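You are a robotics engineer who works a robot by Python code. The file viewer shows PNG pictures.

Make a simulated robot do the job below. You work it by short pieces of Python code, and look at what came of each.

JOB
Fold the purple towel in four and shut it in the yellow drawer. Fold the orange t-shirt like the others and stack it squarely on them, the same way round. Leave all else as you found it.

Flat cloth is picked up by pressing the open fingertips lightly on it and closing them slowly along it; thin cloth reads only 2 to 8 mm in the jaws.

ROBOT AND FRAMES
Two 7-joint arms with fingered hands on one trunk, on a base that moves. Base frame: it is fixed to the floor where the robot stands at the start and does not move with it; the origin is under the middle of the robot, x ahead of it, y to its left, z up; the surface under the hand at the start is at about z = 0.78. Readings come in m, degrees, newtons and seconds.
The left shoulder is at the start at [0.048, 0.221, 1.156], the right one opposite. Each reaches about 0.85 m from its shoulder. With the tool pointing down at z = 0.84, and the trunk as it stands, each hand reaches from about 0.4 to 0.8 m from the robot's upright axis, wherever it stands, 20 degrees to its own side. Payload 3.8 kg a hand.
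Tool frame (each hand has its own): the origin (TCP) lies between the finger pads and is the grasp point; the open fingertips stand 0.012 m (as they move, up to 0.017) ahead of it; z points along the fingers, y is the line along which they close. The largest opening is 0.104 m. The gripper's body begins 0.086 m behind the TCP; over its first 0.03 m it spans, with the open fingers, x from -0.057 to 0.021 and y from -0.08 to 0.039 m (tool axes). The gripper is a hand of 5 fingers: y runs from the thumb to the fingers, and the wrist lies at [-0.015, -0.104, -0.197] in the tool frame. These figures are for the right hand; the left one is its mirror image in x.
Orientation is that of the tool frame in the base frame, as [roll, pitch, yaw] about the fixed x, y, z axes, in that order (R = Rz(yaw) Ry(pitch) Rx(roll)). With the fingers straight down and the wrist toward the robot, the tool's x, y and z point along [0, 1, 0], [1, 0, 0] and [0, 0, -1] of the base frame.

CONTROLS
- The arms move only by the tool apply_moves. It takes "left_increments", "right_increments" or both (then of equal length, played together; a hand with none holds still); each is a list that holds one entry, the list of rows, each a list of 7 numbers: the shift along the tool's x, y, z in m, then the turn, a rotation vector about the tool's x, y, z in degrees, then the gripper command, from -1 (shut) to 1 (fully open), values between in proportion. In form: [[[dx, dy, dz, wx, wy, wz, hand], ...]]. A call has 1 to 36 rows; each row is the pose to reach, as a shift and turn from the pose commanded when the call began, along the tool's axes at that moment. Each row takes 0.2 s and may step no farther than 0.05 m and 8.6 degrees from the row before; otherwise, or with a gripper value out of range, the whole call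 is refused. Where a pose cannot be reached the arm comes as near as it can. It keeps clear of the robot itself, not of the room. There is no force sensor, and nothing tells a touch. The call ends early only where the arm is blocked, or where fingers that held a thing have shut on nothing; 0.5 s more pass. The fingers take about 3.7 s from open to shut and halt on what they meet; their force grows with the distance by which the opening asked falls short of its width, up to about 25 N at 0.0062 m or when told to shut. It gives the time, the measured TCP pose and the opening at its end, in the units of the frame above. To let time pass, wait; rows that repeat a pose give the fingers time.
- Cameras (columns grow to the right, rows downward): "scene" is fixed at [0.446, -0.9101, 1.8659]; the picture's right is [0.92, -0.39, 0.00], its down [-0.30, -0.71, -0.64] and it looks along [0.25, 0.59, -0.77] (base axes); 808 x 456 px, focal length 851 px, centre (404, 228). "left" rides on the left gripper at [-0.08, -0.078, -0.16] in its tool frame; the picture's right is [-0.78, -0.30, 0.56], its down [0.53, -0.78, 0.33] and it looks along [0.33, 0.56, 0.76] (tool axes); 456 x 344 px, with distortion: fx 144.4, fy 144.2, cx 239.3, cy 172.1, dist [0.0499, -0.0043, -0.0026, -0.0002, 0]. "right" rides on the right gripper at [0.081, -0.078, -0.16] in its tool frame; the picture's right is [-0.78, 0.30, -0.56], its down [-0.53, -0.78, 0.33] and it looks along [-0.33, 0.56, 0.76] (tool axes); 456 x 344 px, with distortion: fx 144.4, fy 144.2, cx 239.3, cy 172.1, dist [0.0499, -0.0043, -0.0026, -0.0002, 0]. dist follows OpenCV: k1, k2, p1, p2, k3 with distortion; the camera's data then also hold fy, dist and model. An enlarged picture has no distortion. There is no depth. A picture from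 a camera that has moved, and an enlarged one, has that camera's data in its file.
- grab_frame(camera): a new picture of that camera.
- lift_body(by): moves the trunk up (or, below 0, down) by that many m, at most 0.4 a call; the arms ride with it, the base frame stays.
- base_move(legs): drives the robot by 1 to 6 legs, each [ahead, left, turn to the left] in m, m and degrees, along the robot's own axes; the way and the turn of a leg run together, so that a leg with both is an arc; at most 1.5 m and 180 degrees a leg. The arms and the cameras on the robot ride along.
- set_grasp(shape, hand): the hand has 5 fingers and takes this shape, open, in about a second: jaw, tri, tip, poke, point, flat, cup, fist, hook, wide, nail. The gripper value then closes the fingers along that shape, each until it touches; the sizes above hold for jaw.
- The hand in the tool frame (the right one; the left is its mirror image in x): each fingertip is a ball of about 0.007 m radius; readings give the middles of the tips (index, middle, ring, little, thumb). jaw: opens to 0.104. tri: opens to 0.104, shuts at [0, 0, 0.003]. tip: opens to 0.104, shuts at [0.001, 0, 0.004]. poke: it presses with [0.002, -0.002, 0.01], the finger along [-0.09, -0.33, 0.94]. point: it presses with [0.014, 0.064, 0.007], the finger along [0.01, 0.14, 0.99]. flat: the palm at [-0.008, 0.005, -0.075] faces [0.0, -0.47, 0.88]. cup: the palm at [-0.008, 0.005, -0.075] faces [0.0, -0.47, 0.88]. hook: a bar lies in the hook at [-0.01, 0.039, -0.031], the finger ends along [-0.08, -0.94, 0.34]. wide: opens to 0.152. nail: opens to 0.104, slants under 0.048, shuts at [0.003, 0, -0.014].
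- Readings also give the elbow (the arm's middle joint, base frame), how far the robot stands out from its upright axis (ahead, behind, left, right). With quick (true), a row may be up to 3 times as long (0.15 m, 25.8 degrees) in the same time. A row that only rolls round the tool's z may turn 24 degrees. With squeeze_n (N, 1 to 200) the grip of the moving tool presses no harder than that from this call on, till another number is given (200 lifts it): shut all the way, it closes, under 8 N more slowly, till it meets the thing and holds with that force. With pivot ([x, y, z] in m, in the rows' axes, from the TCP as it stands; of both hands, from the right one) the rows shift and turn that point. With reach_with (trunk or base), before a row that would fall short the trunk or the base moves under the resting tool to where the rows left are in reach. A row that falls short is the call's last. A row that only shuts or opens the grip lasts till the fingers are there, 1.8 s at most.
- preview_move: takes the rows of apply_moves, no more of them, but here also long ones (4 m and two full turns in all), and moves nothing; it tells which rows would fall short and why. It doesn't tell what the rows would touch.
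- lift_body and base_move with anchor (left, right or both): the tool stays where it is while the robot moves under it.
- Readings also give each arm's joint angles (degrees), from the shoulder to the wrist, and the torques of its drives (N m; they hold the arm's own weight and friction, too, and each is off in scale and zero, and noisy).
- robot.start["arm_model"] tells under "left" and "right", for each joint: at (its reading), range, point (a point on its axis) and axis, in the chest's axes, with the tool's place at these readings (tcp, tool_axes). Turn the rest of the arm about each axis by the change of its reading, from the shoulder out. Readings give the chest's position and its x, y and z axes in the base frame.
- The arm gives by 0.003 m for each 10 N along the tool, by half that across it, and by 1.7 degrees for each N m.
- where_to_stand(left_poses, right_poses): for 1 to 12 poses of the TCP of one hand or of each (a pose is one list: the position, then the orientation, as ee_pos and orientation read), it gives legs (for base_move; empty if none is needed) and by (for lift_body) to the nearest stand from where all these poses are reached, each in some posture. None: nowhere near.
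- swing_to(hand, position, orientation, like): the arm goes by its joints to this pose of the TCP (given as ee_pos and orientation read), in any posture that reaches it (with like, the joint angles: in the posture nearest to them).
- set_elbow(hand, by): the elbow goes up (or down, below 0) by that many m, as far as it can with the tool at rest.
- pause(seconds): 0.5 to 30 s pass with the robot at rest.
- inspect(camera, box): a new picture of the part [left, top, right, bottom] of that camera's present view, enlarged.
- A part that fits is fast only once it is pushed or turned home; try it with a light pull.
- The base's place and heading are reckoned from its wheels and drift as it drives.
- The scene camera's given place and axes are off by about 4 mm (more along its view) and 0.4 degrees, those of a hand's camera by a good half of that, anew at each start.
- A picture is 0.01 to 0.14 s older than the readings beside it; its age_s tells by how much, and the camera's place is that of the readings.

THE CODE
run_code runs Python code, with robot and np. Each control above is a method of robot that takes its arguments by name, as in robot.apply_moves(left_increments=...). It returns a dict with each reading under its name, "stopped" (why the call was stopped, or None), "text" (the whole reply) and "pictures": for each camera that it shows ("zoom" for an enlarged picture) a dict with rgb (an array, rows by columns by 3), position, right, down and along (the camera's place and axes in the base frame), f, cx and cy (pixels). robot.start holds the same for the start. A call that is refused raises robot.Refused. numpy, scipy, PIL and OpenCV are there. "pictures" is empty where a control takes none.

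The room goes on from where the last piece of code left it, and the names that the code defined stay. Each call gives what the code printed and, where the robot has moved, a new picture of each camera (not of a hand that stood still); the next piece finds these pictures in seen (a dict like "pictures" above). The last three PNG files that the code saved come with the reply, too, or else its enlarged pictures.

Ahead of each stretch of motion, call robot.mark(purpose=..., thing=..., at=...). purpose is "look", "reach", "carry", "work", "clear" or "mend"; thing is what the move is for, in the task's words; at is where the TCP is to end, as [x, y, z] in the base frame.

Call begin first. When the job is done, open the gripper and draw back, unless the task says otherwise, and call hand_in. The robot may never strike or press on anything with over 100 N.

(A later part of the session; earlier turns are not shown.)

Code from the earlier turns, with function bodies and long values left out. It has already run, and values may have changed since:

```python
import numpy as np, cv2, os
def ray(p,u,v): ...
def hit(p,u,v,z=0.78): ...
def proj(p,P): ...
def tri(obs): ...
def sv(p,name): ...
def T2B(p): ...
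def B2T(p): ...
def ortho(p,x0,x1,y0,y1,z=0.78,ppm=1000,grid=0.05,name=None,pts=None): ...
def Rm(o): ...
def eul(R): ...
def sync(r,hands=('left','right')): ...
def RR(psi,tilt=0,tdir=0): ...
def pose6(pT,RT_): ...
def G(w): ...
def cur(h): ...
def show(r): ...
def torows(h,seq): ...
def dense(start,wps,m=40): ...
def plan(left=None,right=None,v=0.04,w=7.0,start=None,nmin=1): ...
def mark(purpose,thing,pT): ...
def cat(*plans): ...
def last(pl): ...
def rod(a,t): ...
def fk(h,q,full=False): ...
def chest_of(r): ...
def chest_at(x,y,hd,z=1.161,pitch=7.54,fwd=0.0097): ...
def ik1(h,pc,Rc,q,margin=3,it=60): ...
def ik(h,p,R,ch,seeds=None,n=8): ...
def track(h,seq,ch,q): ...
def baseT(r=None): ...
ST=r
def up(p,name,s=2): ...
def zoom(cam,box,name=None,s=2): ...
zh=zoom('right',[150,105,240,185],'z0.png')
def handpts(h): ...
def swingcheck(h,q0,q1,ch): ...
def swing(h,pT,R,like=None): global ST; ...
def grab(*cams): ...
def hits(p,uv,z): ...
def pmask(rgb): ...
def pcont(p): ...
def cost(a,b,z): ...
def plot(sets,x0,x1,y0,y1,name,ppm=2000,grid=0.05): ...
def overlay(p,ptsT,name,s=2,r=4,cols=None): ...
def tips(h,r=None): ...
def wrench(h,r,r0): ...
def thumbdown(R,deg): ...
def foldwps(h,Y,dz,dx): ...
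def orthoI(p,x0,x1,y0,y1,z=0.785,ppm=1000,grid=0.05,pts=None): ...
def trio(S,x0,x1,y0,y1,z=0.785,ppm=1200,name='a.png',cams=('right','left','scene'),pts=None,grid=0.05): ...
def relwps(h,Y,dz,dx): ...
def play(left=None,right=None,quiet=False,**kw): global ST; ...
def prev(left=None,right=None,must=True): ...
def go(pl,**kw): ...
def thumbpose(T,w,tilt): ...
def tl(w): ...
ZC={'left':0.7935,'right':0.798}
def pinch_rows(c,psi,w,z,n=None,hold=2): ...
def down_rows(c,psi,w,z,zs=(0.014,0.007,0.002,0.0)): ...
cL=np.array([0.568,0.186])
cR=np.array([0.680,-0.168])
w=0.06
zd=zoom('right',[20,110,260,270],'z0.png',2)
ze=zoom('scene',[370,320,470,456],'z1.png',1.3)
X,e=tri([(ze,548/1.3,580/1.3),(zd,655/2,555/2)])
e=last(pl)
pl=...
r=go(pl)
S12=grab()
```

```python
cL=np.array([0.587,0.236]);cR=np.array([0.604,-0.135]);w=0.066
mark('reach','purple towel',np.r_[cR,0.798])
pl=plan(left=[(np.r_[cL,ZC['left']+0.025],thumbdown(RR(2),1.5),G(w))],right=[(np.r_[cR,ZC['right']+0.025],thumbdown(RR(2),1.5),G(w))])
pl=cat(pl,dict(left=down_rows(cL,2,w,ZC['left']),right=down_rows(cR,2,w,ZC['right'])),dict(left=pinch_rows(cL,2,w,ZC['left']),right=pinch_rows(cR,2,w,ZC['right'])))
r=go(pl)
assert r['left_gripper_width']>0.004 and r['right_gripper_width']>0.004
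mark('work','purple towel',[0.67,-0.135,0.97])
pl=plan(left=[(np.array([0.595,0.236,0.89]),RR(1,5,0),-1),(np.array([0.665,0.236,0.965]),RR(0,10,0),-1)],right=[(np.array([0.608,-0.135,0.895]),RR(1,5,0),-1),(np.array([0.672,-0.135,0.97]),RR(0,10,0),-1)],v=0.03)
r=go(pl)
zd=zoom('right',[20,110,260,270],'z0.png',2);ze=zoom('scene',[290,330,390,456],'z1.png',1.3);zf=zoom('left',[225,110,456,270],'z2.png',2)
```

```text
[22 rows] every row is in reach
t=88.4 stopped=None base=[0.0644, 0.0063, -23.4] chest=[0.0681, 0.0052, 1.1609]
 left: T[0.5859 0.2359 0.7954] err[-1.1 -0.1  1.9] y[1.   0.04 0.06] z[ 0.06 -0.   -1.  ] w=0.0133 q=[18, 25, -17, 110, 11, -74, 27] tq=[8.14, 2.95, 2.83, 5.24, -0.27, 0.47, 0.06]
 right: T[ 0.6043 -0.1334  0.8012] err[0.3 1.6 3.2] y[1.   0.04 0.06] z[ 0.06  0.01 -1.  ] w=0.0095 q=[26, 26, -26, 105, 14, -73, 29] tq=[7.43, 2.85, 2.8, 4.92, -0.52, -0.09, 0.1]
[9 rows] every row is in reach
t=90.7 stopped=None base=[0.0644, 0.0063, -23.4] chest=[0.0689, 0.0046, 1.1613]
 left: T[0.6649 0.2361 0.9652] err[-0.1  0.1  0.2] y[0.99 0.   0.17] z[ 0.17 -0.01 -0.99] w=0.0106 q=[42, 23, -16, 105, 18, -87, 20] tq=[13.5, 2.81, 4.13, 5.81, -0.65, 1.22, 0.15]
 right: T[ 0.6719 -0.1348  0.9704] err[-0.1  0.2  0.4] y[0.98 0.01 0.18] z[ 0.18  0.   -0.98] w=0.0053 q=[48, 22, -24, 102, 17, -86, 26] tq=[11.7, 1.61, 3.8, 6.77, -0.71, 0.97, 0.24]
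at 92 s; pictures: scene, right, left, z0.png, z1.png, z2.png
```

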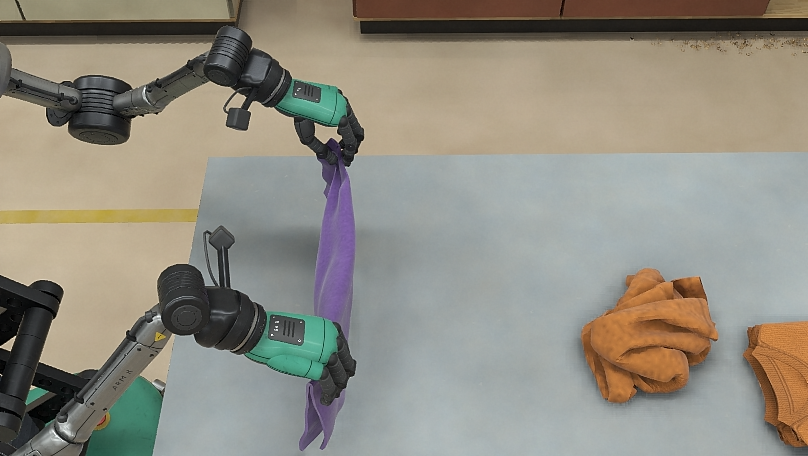

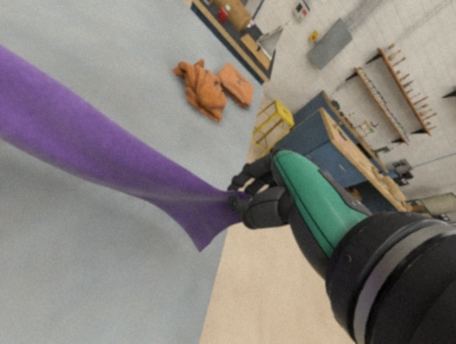

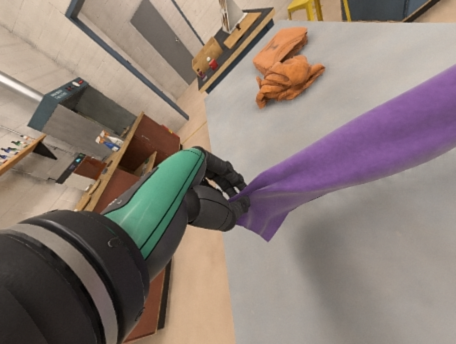

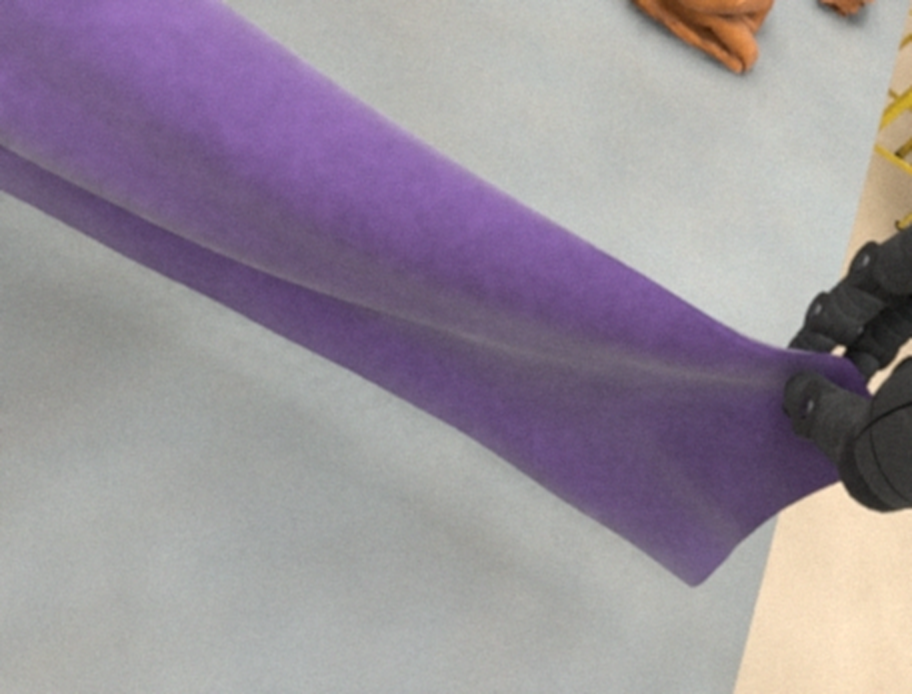

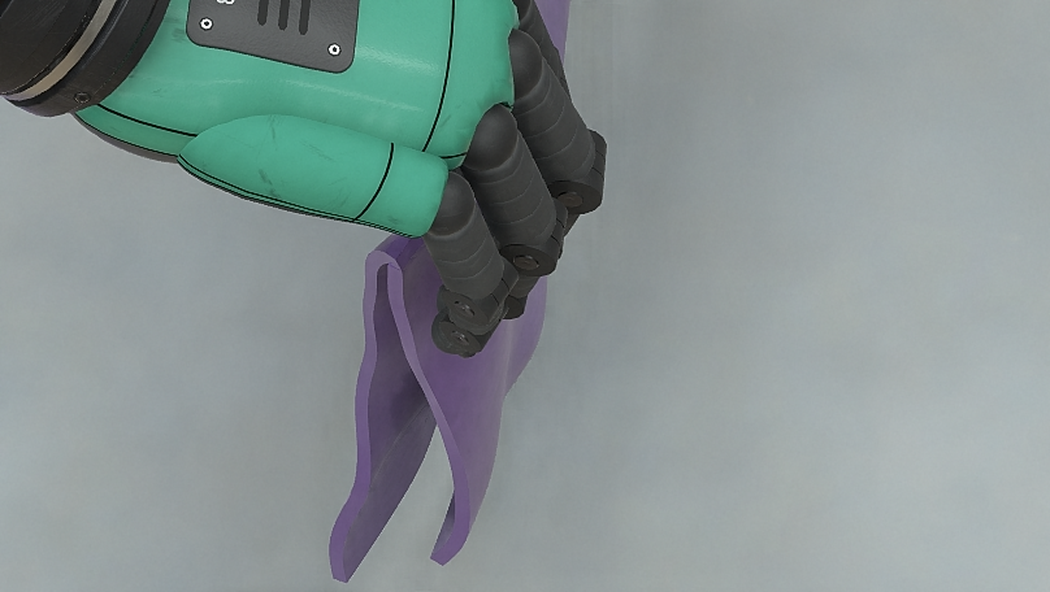

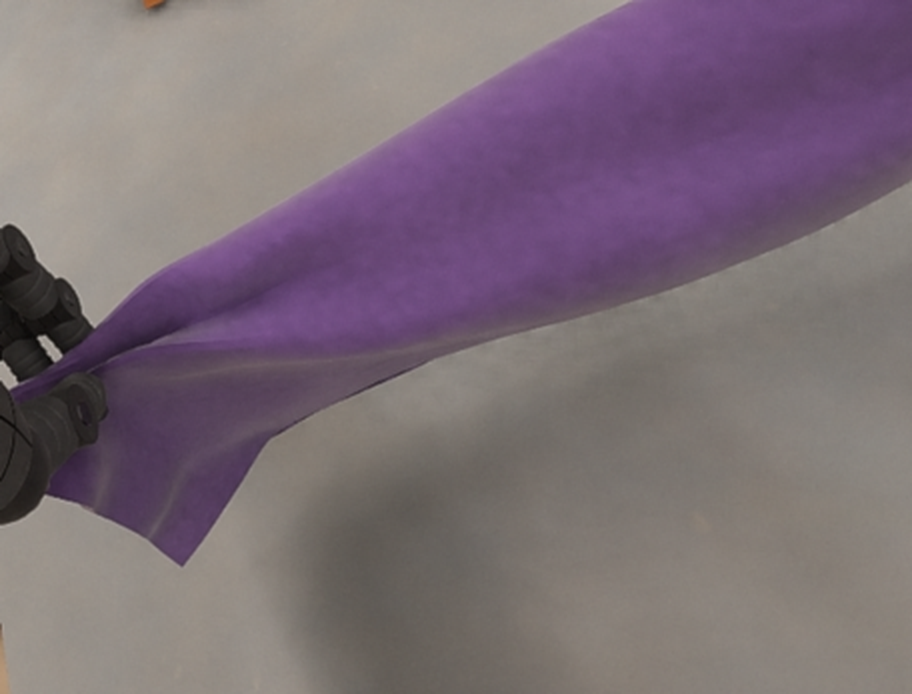

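```python
mark('work','purple towel',[0.545,-0.138,0.817])
pl=plan(left=[(np.array([0.645,0.239,0.905]),RR(0,20,0),-1),(np.array([0.59,0.239,0.85]),RR(0,33,0),-1),(np.array([0.535,0.239,0.812]),RR(0,42,0),-1)],right=[(np.array([0.652,-0.137,0.909]),RR(0,20,0),-1),(np.array([0.596,-0.137,0.854]),RR(0,33,0),-1),(np.array([0.541,-0.137,0.816]),RR(0,42,0),-1)],v=0.025,w=6)
r=go(pl)
zd=zoom('right',[20,60,300,290],'z0.png',2);ze=zoom('scene',[170,170,400,456],'z1.png',1.6);zf=zoom('left',[190,60,456,290],'z2.png',2)
```

```text
[10 rows] every row is in reach
t=94.4 stopped=None base=[0.0644, 0.0063, -23.4] chest=[0.0687, 0.0047, 1.1614]
 left: T[0.5345 0.2381 0.8118] err[-0.5 -0.9 -0.2] y[0.74 0.01 0.67] z[ 0.67  0.   -0.74] w=0.0087 q=[-19, 14, -6, 123, -29, -20, 40] tq=[2.91, 1.97, 1.61, 7.81, -0.39, 1.25, 0.13]
 right: T[ 0.5416 -0.1361  0.8159] err[ 0.6  0.9 -0.1] y[0.74 0.01 0.67] z[ 0.67  0.   -0.74] w=0.0034 q=[-12, 23, -19, 122, -45, -31, 60] tq=[4.18, 1.81, 1.28, 9.01, -0.62, 0.45, 0.17]
at 95 s; pictures: scene, right, left, z0.png, z1.png, z2.png
```

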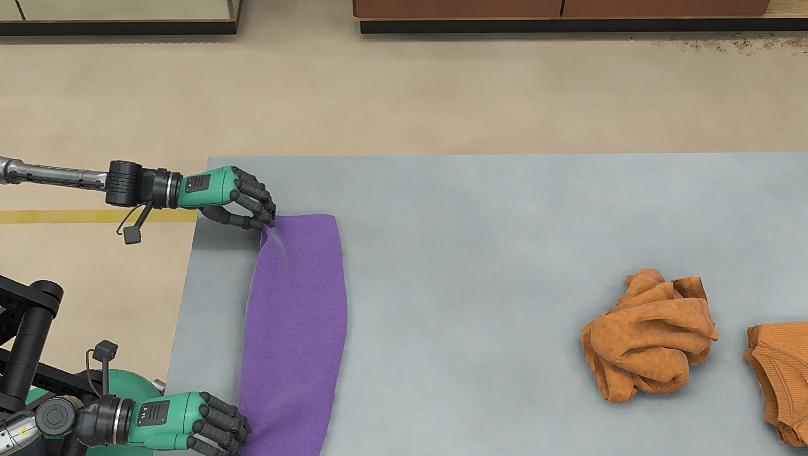

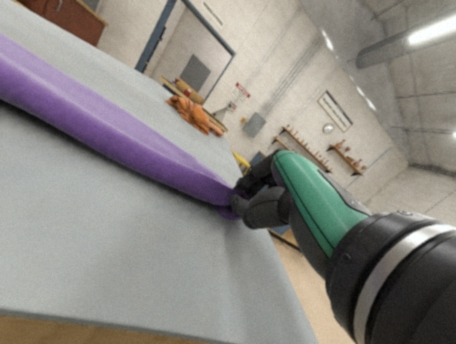

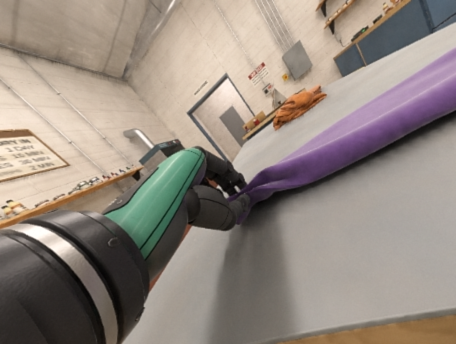

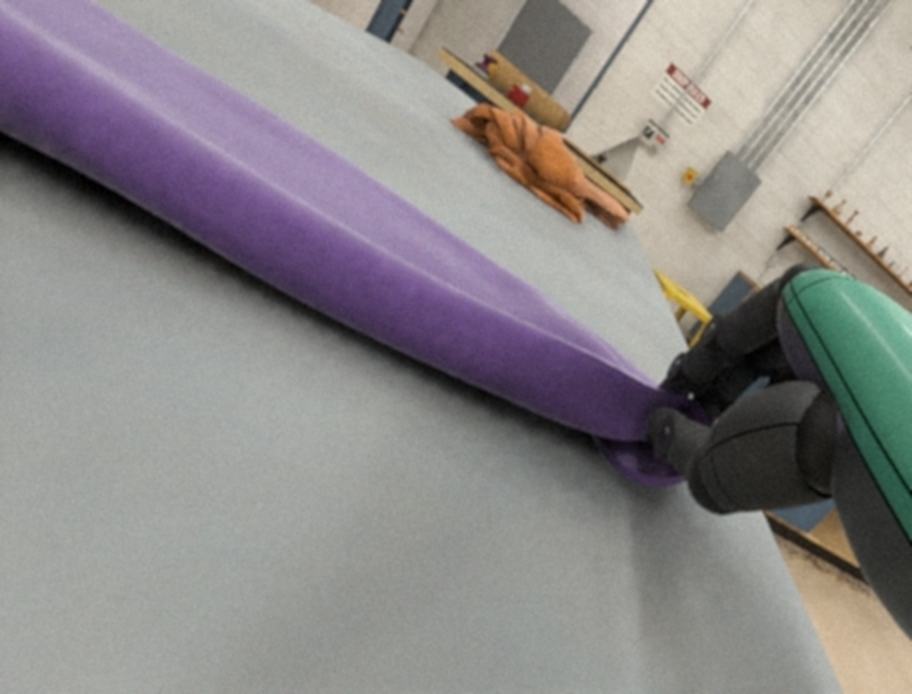

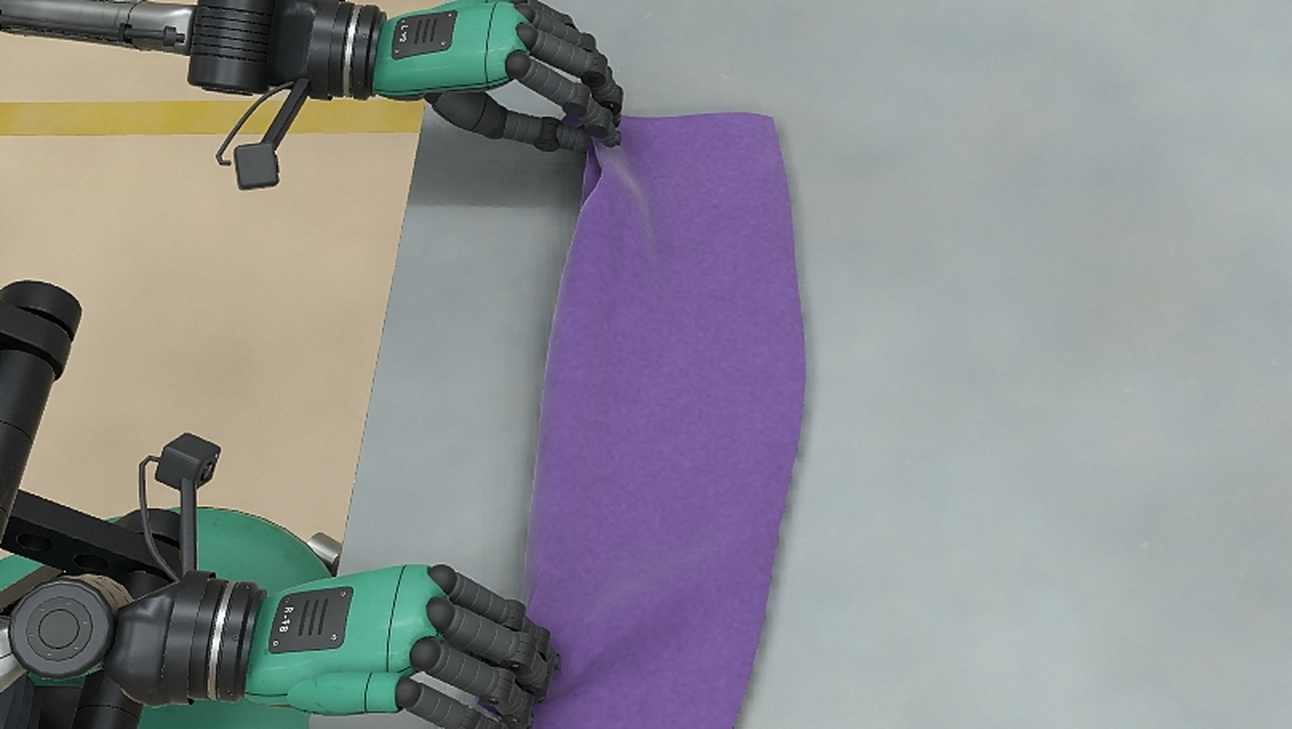

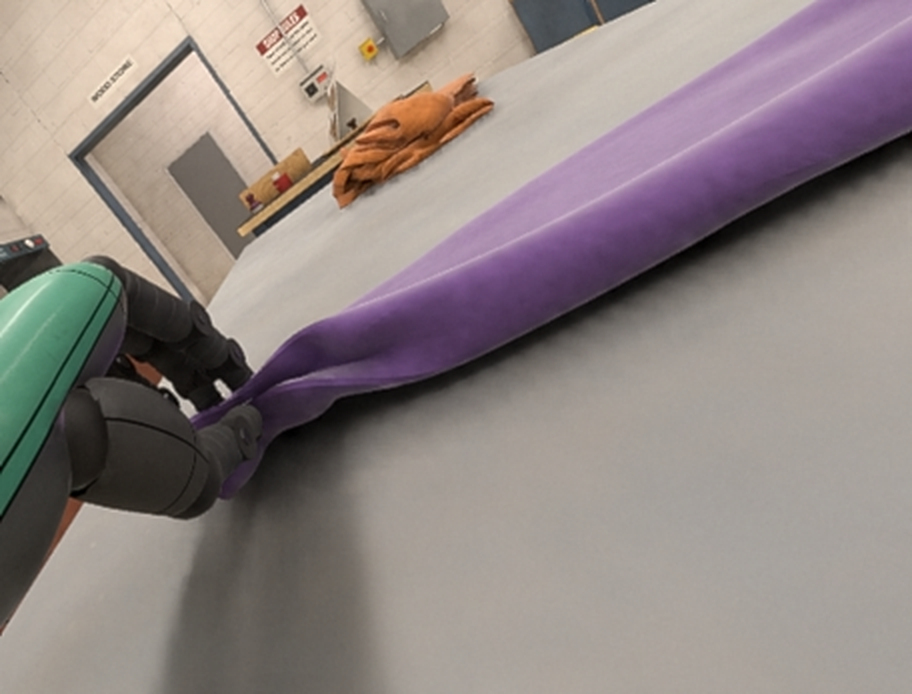

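```python
pl={}
for h in('left','right'):
    p,R=cur(h);pl[h]=[(p+[0,0,0.001],R,G(0.016)),(p+[0,0,0.003],R,G(0.024)),(p+[-0.004,0,0.005],R,G(0.03)),(p+[-0.016,0,0.009],R,G(0.034)),(p+[-0.027,0,0.02],R,G(0.04))]
e=last(pl)
pl=cat(pl,plan(start=e,left=[(np.array([0.52,0.24,0.875]),RR(-8,25,0),G(0.055)),(np.array([0.57,0.22,0.92]),RR(-45,5,0),G(0.08))],right=[(np.array([0.525,-0.17,0.88]),RR(8,25,0),G(0.055)),(np.array([0.57,-0.30,0.92]),RR(55,8,0),G(0.06))],v=0.04,w=8))
mark('clear','purple towel',[0.57,-0.30,0.92])
r=go(pl)
S13=grab();trio(S13,0.44,0.76,-0.26,0.32,z=0.792,ppm=1400);up(S13['right'],'z0.png',3)
```

```text
[16 rows] every row is in reach
t=98.8 stopped=None base=[0.0644, 0.0063, -23.4] chest=[0.0689, 0.0046, 1.1609]
 left: T[0.5699 0.2191 0.9198] err[-0.1 -0.9 -0.2] y[ 0.7  -0.71  0.06] z[ 0.09 -0.   -1.  ] w=0.0809 q=[38, 50, -24, 113, 64, -72, -10] tq=[10.76, 5.57, 6.97, 4.12, -0.16, 1.13, 0.14]
 right: T[ 0.5701 -0.2998  0.9197] err[ 0.1  0.2 -0.3] y[0.56 0.82 0.09] z[ 0.14  0.01 -0.99] w=0.0597 q=[34, 68, -21, 99, 95, -64, -45] tq=[8.05, 8.19, 7.05, 2.73, 0.45, 0.83, 0.24]
at 99 s; pictures: scene, right, left, a.png, z0.png
```

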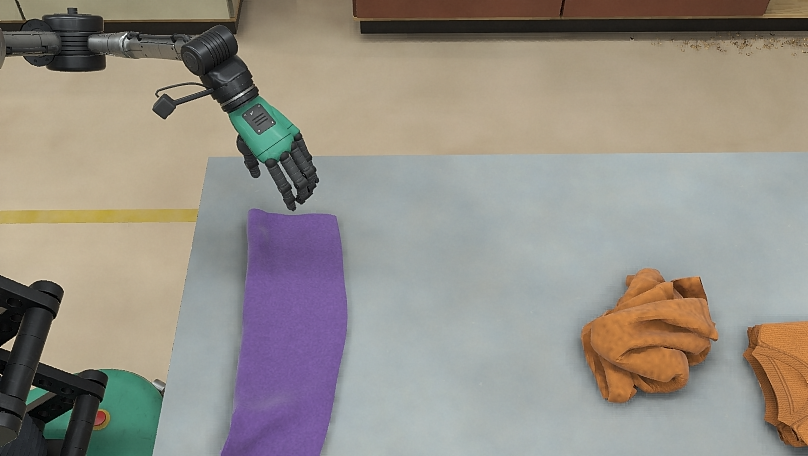

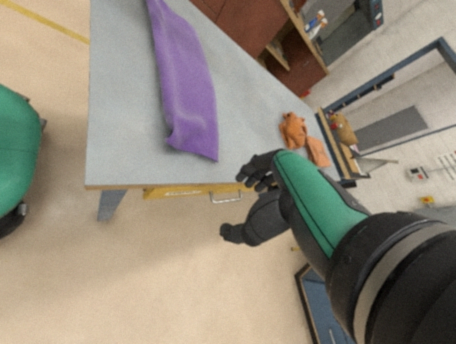

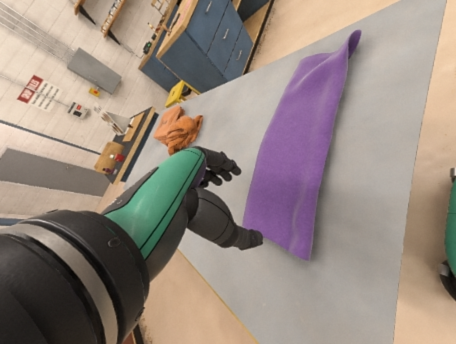

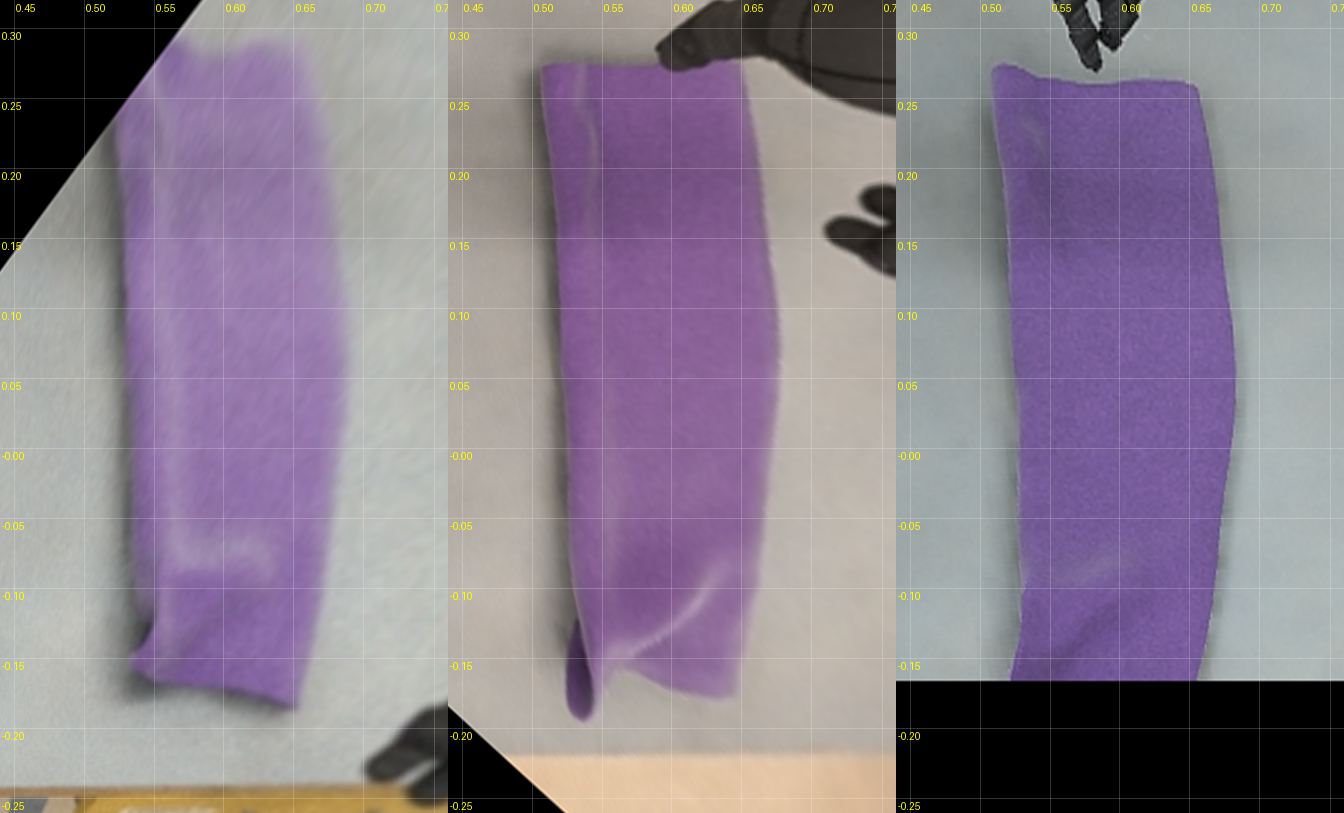

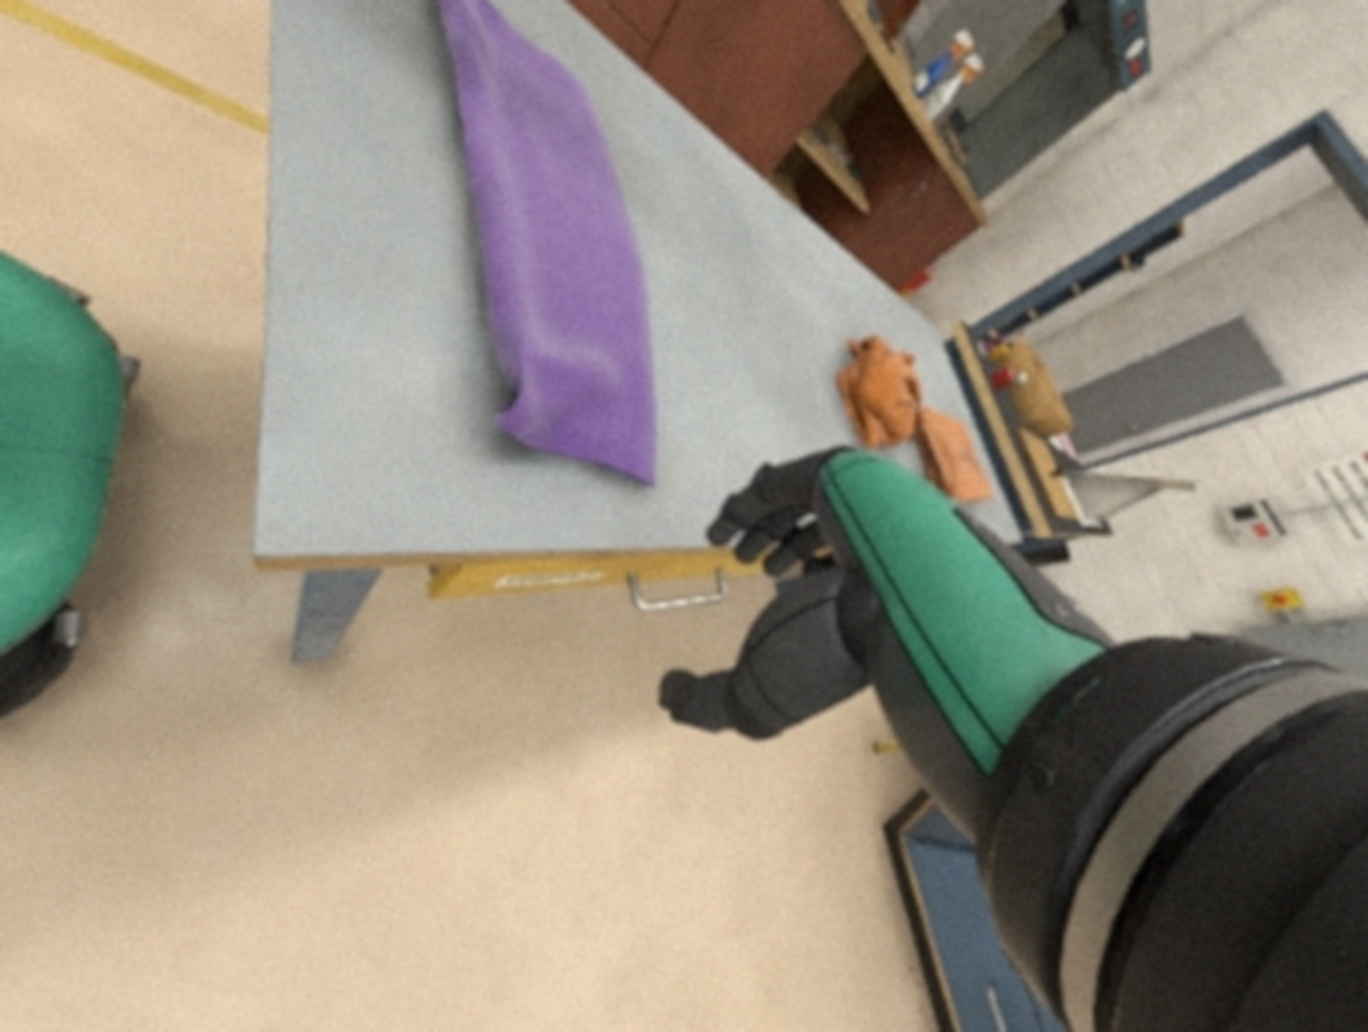

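```python
za=zoom('right',[150,95,235,175],'z0.png',2);zb=zoom('right',[135,165,265,225],'z1.png',2.5);zc=zoom('left',[285,15,380,110],'z2.png',2)
```

```text
at 99 s; pictures: z0.png, z1.png, z2.png
```

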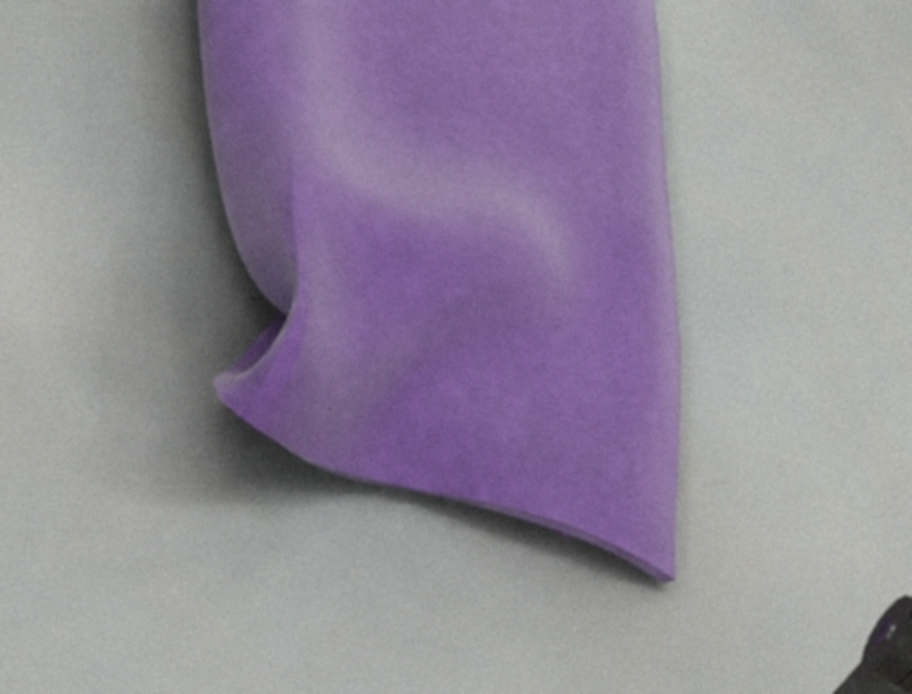

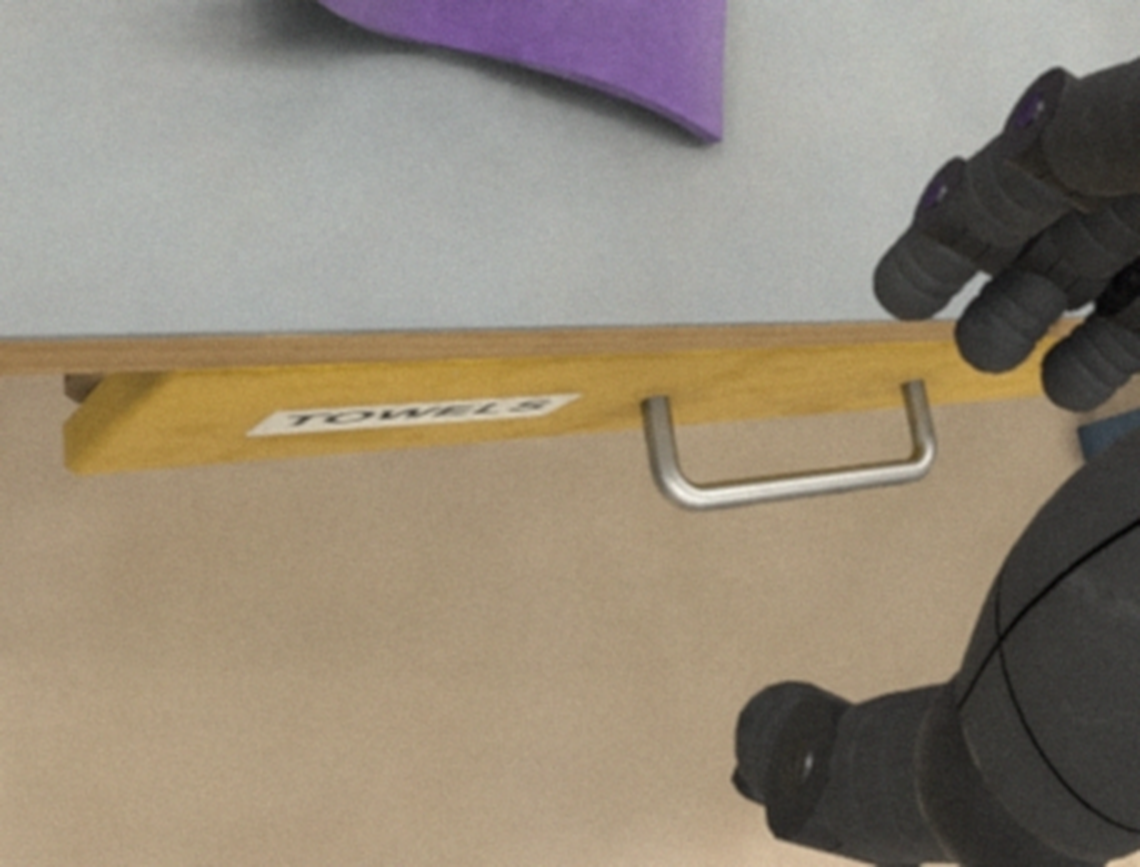

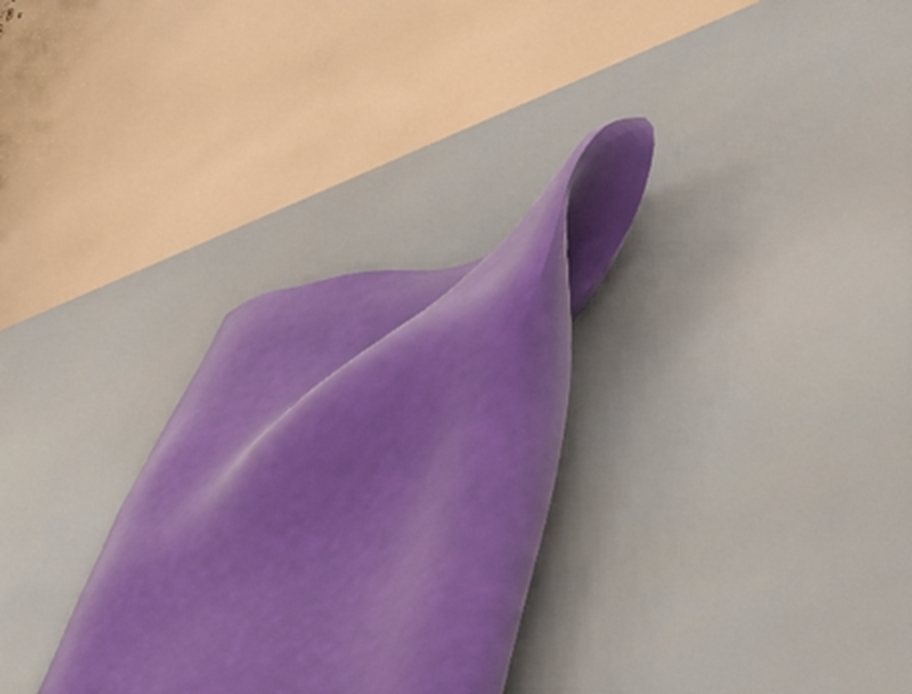

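```python
for n,a,b in(('near corner',(393,525),(680,492)),('far corner',(523,322),(924,461)),('near base',(303,487),(655,400)),('far base',(458,263),(914,384))):
    X,e=tri([(zh,a[0]/2,a[1]/2),(zb,b[0]/2.5,b[1]/2.5)]);print(n,B2T(X).round(3),np.round(e,4))
def hitY(p,u,v,Y):
    d=B2T(ray(p,u,v));o=B2T(p['position']);return o+d*(Y-o[1])/d[1]
print('cam',B2T(zb['position']).round(3))
print('edge',B2T(hit(zb,300/2.5,333/2.5,0.787)).round(3),B2T(hit(zb,900/2.5,321/2.5,0.787)).round(3))
for Y in(-0.238,-0.235,-0.23):
    print(Y,[hitY(zb,u/2.5,v/2.5,Y).round(3).tolist() for u,v in((300,368),(75,472),(168,372),(655,400),(914,384),(700,427))])
p=S13['right'];print('leg foot',B2T(hit(p,293/3,661/3,0)).round(3),B2T(hit(p,335/3,657/3,0)).round(3),'stool foot',B2T(hit(p,878/3,748/3,0)).round(2),'bench',B2T(hit(p,885/3,825/3,0)).round(2),B2T(hit(p,945/3,1030/3,0)).round(2),B2T(hit(p,925/3,790/3,0)).round(2))
```

```text
near corner [ 0.664 -0.271  0.723] [0.0034 0.0034]
far corner [ 0.753 -0.272  0.738] [0.0044 0.0044]
near base [ 0.659 -0.242  0.724] [0.004 0.004]
far base [ 0.767 -0.242  0.727] [0.0044 0.0044]
cam [ 0.439 -0.319  1.062]
edge [ 0.536 -0.24   0.787] [ 0.712 -0.238  0.787]
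-0.238 [[0.548, -0.238, 0.751], [0.524, -0.238, 0.643], [0.521, -0.238, 0.751], [0.682, -0.238, 0.695], [0.8, -0.238, 0.698], [0.736, -0.238, 0.641]]
-0.235 [[0.553, -0.235, 0.739], [0.528, -0.235, 0.628], [0.524, -0.235, 0.739], [0.691, -0.235, 0.681], [0.814, -0.235, 0.684], [0.747, -0.235, 0.626]]
-0.23 [[0.559, -0.23, 0.72], [0.533, -0.23, 0.602], [0.529, -0.23, 0.72], [0.706, -0.23, 0.658], [0.836, -0.23, 0.662], [0.765, -0.23, 0.6]]
leg foot [ 0.464 -0.2    0.   ] [ 0.514 -0.203  0.   ] stool foot [ 2.16 -0.85  0.  ] bench [ 2.06 -1.07  0.  ] [ 2.07 -1.64  0.  ] [ 2.43 -1.08  0.  ]
at 99 s; pictures: none, as the robot has not moved
```

```python
import itertools
def okik(h,poses,ch,q0,margin=6):
    q=np.array(q0,float);worst=0;qs=[]
    for p,R in poses:
        q,e=ik1(h,ch[1].T@(np.array(p)-ch[0]),ch[1].T@R,q,margin=margin,it=40);worst=max(worst,e);qs.append(q)
    return worst,qs
qR0=ST['right_joint angles'];qL0=[30,24,-17,107,17,-83,22]
res=[]
for x,y,hd,dz in itertools.product((0.12,0.2,0.28),(-0.45,-0.55,-0.65),(0,15,30),(0,-0.08,-0.16)):
    if np.hypot(x-0.464,y+0.2)<0.42: continue
    ch=chest_at(x,y,hd,z=1.161+dz)
    eR,qs=okik('right',[([0.745,Y,0.69],RR(90,35,90)) for Y in(-0.277,-0.41,-0.54)],ch,qR0)
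    eL,ql=okik('left',[([0.86,-0.37,0.92],RR(0,15,0)),([0.85,-0.37,0.85],RR(0,15,0)),([0.66,-0.37,0.67],RR(0,25,0))],ch,qL0)
    res.append((round(max(eR,eL),3),x,y,hd,dz,round(eR,3),round(eL,3),[int(q[3]) for q in qs+ql]))
for r_ in sorted(res)[:16]:print(r_)
```

```text
(0.0, 0.12, -0.45, 15, -0.16, 0.0, 0.0, [42, 56, 53, 25, 40, 101])
(0.0, 0.2, -0.65, 30, -0.16, 0.0, 0.0, [59, 84, 95, 49, 57, 109])
(0.0, 0.2, -0.65, 30, -0.08, 0.0, 0.0, [40, 71, 83, 52, 56, 98])
(0.0, 0.2, -0.55, 15, -0.16, 0.0, 0.0, [58, 78, 84, 75, 81, 122])
(0.0, 0.2, -0.55, 15, -0.08, 0.0, 0.0, [39, 64, 71, 78, 80, 111])
(0.0, 0.2, -0.55, 30, -0.16, 0.0, 0.0, [79, 93, 97, 52, 60, 111])
(0.0, 0.2, -0.55, 30, -0.08, 0.0, 0.0, [66, 81, 85, 55, 58, 100])
(0.0, 0.2, -0.55, 30, 0, 0.0, 0.0, [44, 64, 68, 53, 51, 85])
(0.0, 0.28, -0.65, 15, -0.16, 0.0, 0.0, [59, 87, 100, 98, 102, 135])
(0.0, 0.28, -0.65, 15, -0.08, 0.0, 0.0, [40, 74, 89, 100, 101, 122])
(0.0, 0.28, -0.65, 30, -0.16, 0.0, 0.0, [79, 101, 112, 81, 86, 124])
(0.0, 0.28, -0.65, 30, -0.08, 0.0, 0.0, [66, 90, 101, 83, 85, 113])
(0.0, 0.28, -0.65, 30, 0, 0.0, 0.0, [44, 73, 85, 81, 80, 98])
(0.002, 0.2, -0.65, 15, -0.16, 0.002, 0.0, [15, 65, 80, 74, 80, 121])
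(0.004, 0.2, -0.55, 0, -0.16, 0.004, 0.0, [21, 56, 66, 93, 98, 133])
(0.006, 0.12, -0.45, 15, -0.08, 0.006, 0.0, [10, 36, 31, 32, 38, 90])
at 99 s; pictures: none, as the robot has not moved
```

```python
r0=ST
c2=np.array([0.591,0.044]);w=0.092;z2=0.7965
mark('reach','purple towel',np.r_[c2,z2])
pl=plan(left=[(np.r_[c2+[-0.005,0.04],0.88],RR(-80,1,0),G(w)),(np.r_[c2,z2+0.03],thumbdown(RR(-89),1.5),G(w))],v=0.04,w=8)
pl=cat(pl,dict(left=down_rows(c2,-89,w,z2,zs=(0.018,0.009,0.003,0))))
r=go(pl);print(r['left_fingertips'])
zl=zoom('left',[150,110,330,290],'z2.png',2)
```

```text
[12 rows] every row is in reach
t=101.7 stopped=None base=[0.0644, 0.0063, -23.4] chest=[0.0684, 0.0047, 1.161]
 left: T[0.591  0.0428 0.7989] err[-0.  -1.2  2.4] y[ 0.02 -1.    0.03] z[-0.   -0.03 -1.  ] w=0.0927 q=[53, 18, -45, 72, 73, -75, -57] tq=[13.94, -0.67, 4.15, 4.89, 0.24, 0.54, 0.09]
 right: T[ 0.5697 -0.2997  0.9199] err[-0.3  0.3 -0.1] y[0.57 0.82 0.08] z[ 0.14  0.   -0.99] w=0.0597 q=[34, 68, -21, 99, 95, -64, -45] tq=[8.56, 7.36, 7.1, 2.37, 0.62, 0.74, 0.2]
[[-0.0055, 0.0525, 0.0045], [0.0112, 0.0533, 0.0044], [0.0271, 0.0536, 0.0009], [0.0436, 0.0519, -0.0171], [0.0009, -0.0552, 0.0029]]
at 102 s; pictures: scene, left, z2.png
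```

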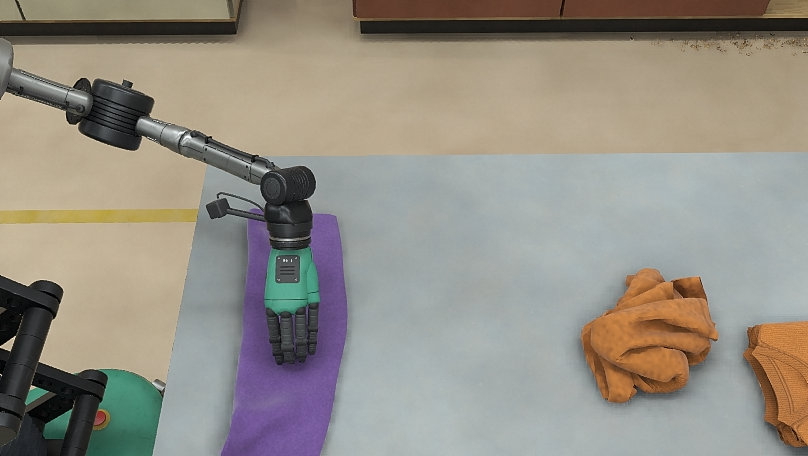

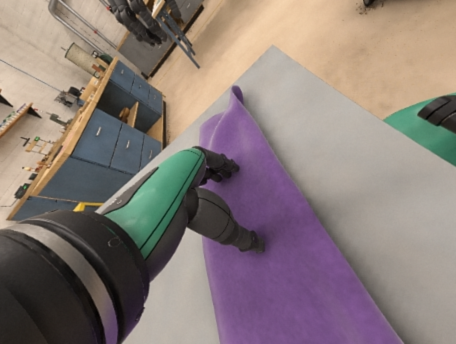

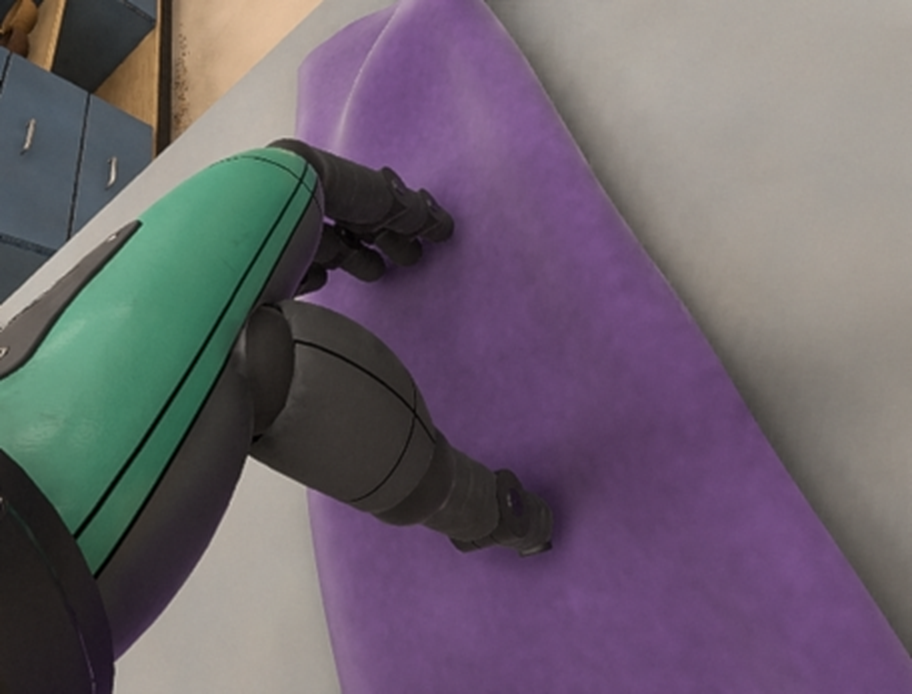

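```python
mark('work','purple towel',np.r_[c2,z2])
r=play(left=pinch_rows(c2,-89,w,z2-0.0005));print(r['left_fingertips'])
zl=zoom('left',[170,110,340,280],'z2.png',2);zoom('right',[130,0,250,170],'z1.png',2);zoom('scene',[190,200,400,456],'z0.png',1.3)
```

```text
t=106.4 stopped=None base=[0.0644, 0.0063, -23.4] chest=[0.0685, 0.0046, 1.161]
 left: T[0.5915 0.0423 0.799 ] err[ 0.5 -1.7  3. ] y[ 0.02 -1.    0.06] z[ 0.01 -0.06 -1.  ] w=0.0156 q=[52, 18, -44, 72, 74, -74, -58] tq=[13.06, 0.27, 4.01, 4.08, -0.03, 0.18, 0.07]
 right: T[ 0.5698 -0.2998  0.9198] err[-0.2  0.2 -0.2] y[0.57 0.82 0.08] z[ 0.14  0.   -0.99] w=0.0597 q=[34, 68, -21, 99, 95, -64, -45] tq=[8.56, 7.75, 6.99, 2.53, 0.57, 0.7, 0.22]
[[-0.006, 0.0165, 0.0047], [0.011, 0.016, 0.0037], [0.0279, 0.0141, 0.0009], [0.0431, 0.0132, -0.0124], [-0.0018, -0.0079, 0.001]]
at 106 s; pictures: scene, left, z2.png, z1.png, z0.png
```

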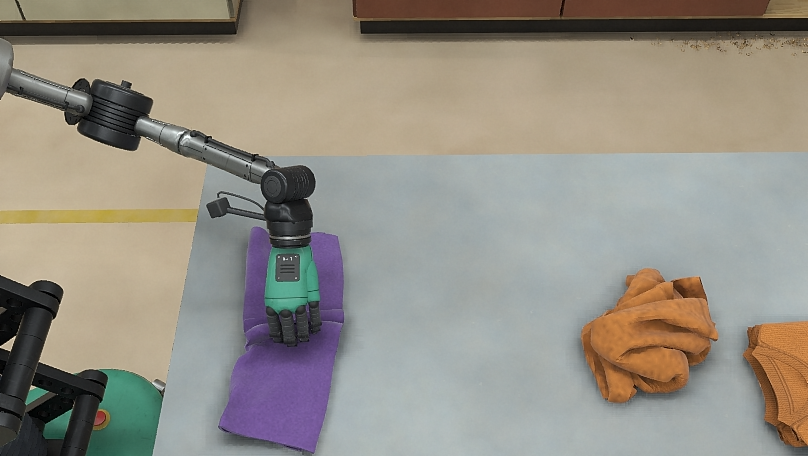

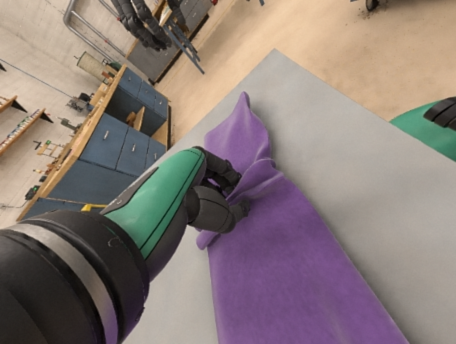

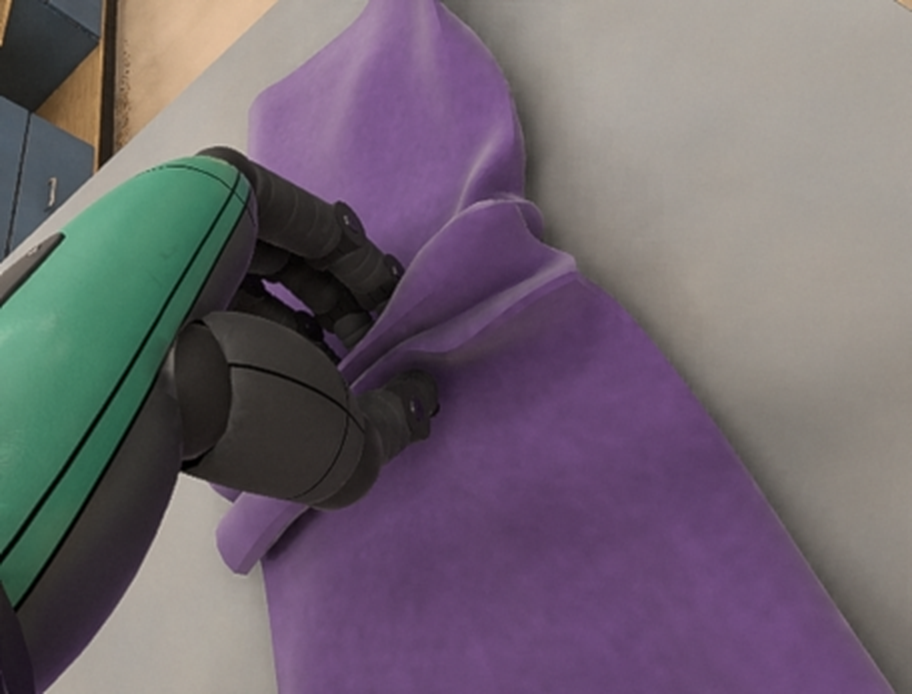

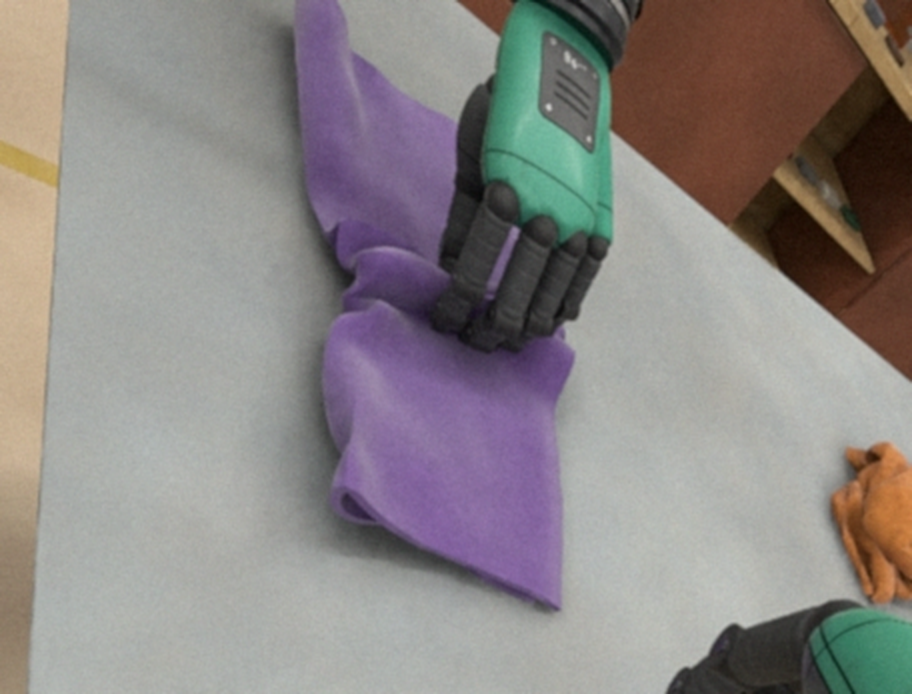

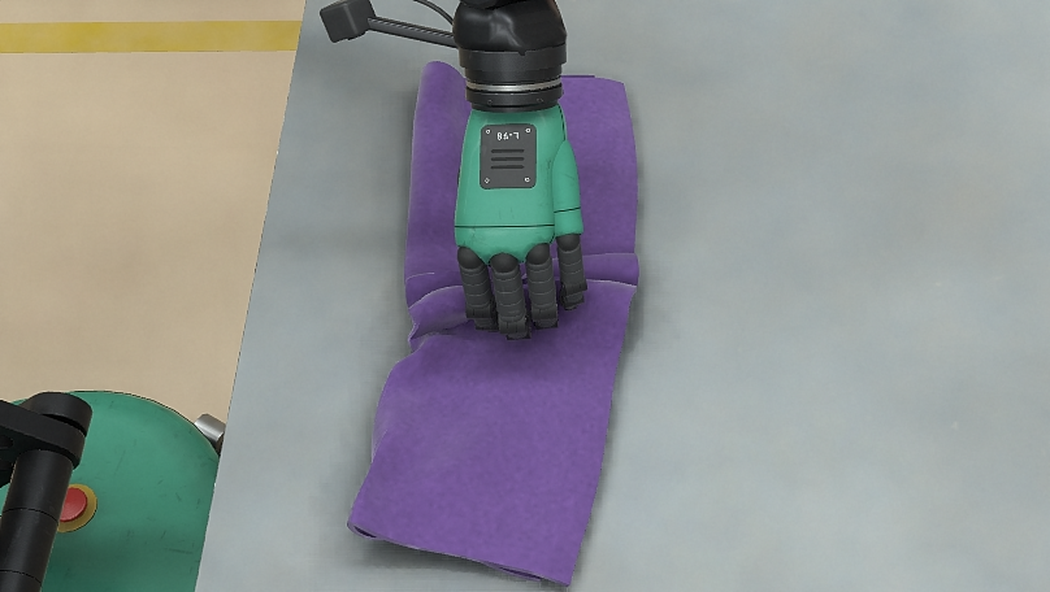

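```python
mark('carry','purple towel',[0.60,0.05,1.02])
pl=plan(left=[(np.r_[c2,0.90],RR(-89,2,-89),-1),(np.array([0.60,0.05,1.02]),RR(-70,5,-20),-1)],v=0.03,w=6)
r=go(pl);print(r['left_fingertips'])
zl=zoom('left',[170,110,340,280],'z2.png',2);zoom('right',[130,0,280,170],'z1.png',2);zoom('scene',[170,160,380,380],'z0.png',1.5)
```

```text
[9 rows] every row is in reach
t=108.6 stopped=None base=[0.0644, 0.0063, -23.4] chest=[0.0689, 0.0045, 1.1608]
 left: T[0.6003 0.05   1.021 ] err[0.3 0.  1. ] y[ 0.34 -0.94  0.06] z[ 0.08 -0.03 -1.  ] w=0.0144 q=[68, 23, -39, 92, 70, -86, -21] tq=[15.97, -0.73, 6.38, 3.65, 0.14, 0.99, 0.1]
 right: T[ 0.57   -0.2997  0.9197] err[ 0.   0.3 -0.3] y[0.57 0.82 0.08] z[ 0.14  0.   -0.99] w=0.0597 q=[34, 68, -21, 99, 95, -64, -45] tq=[8.54, 8.03, 7.04, 2.59, 0.55, 0.73, 0.21]
[[-0.0076, 0.0154, 0.0039], [0.0098, 0.0153, 0.0035], [0.0279, 0.0141, 0.0009], [0.0434, 0.0125, -0.0114], [0.0019, -0.0092, 0.0018]]
at 110 s; pictures: scene, left, z2.png, z1.png, z0.png
```

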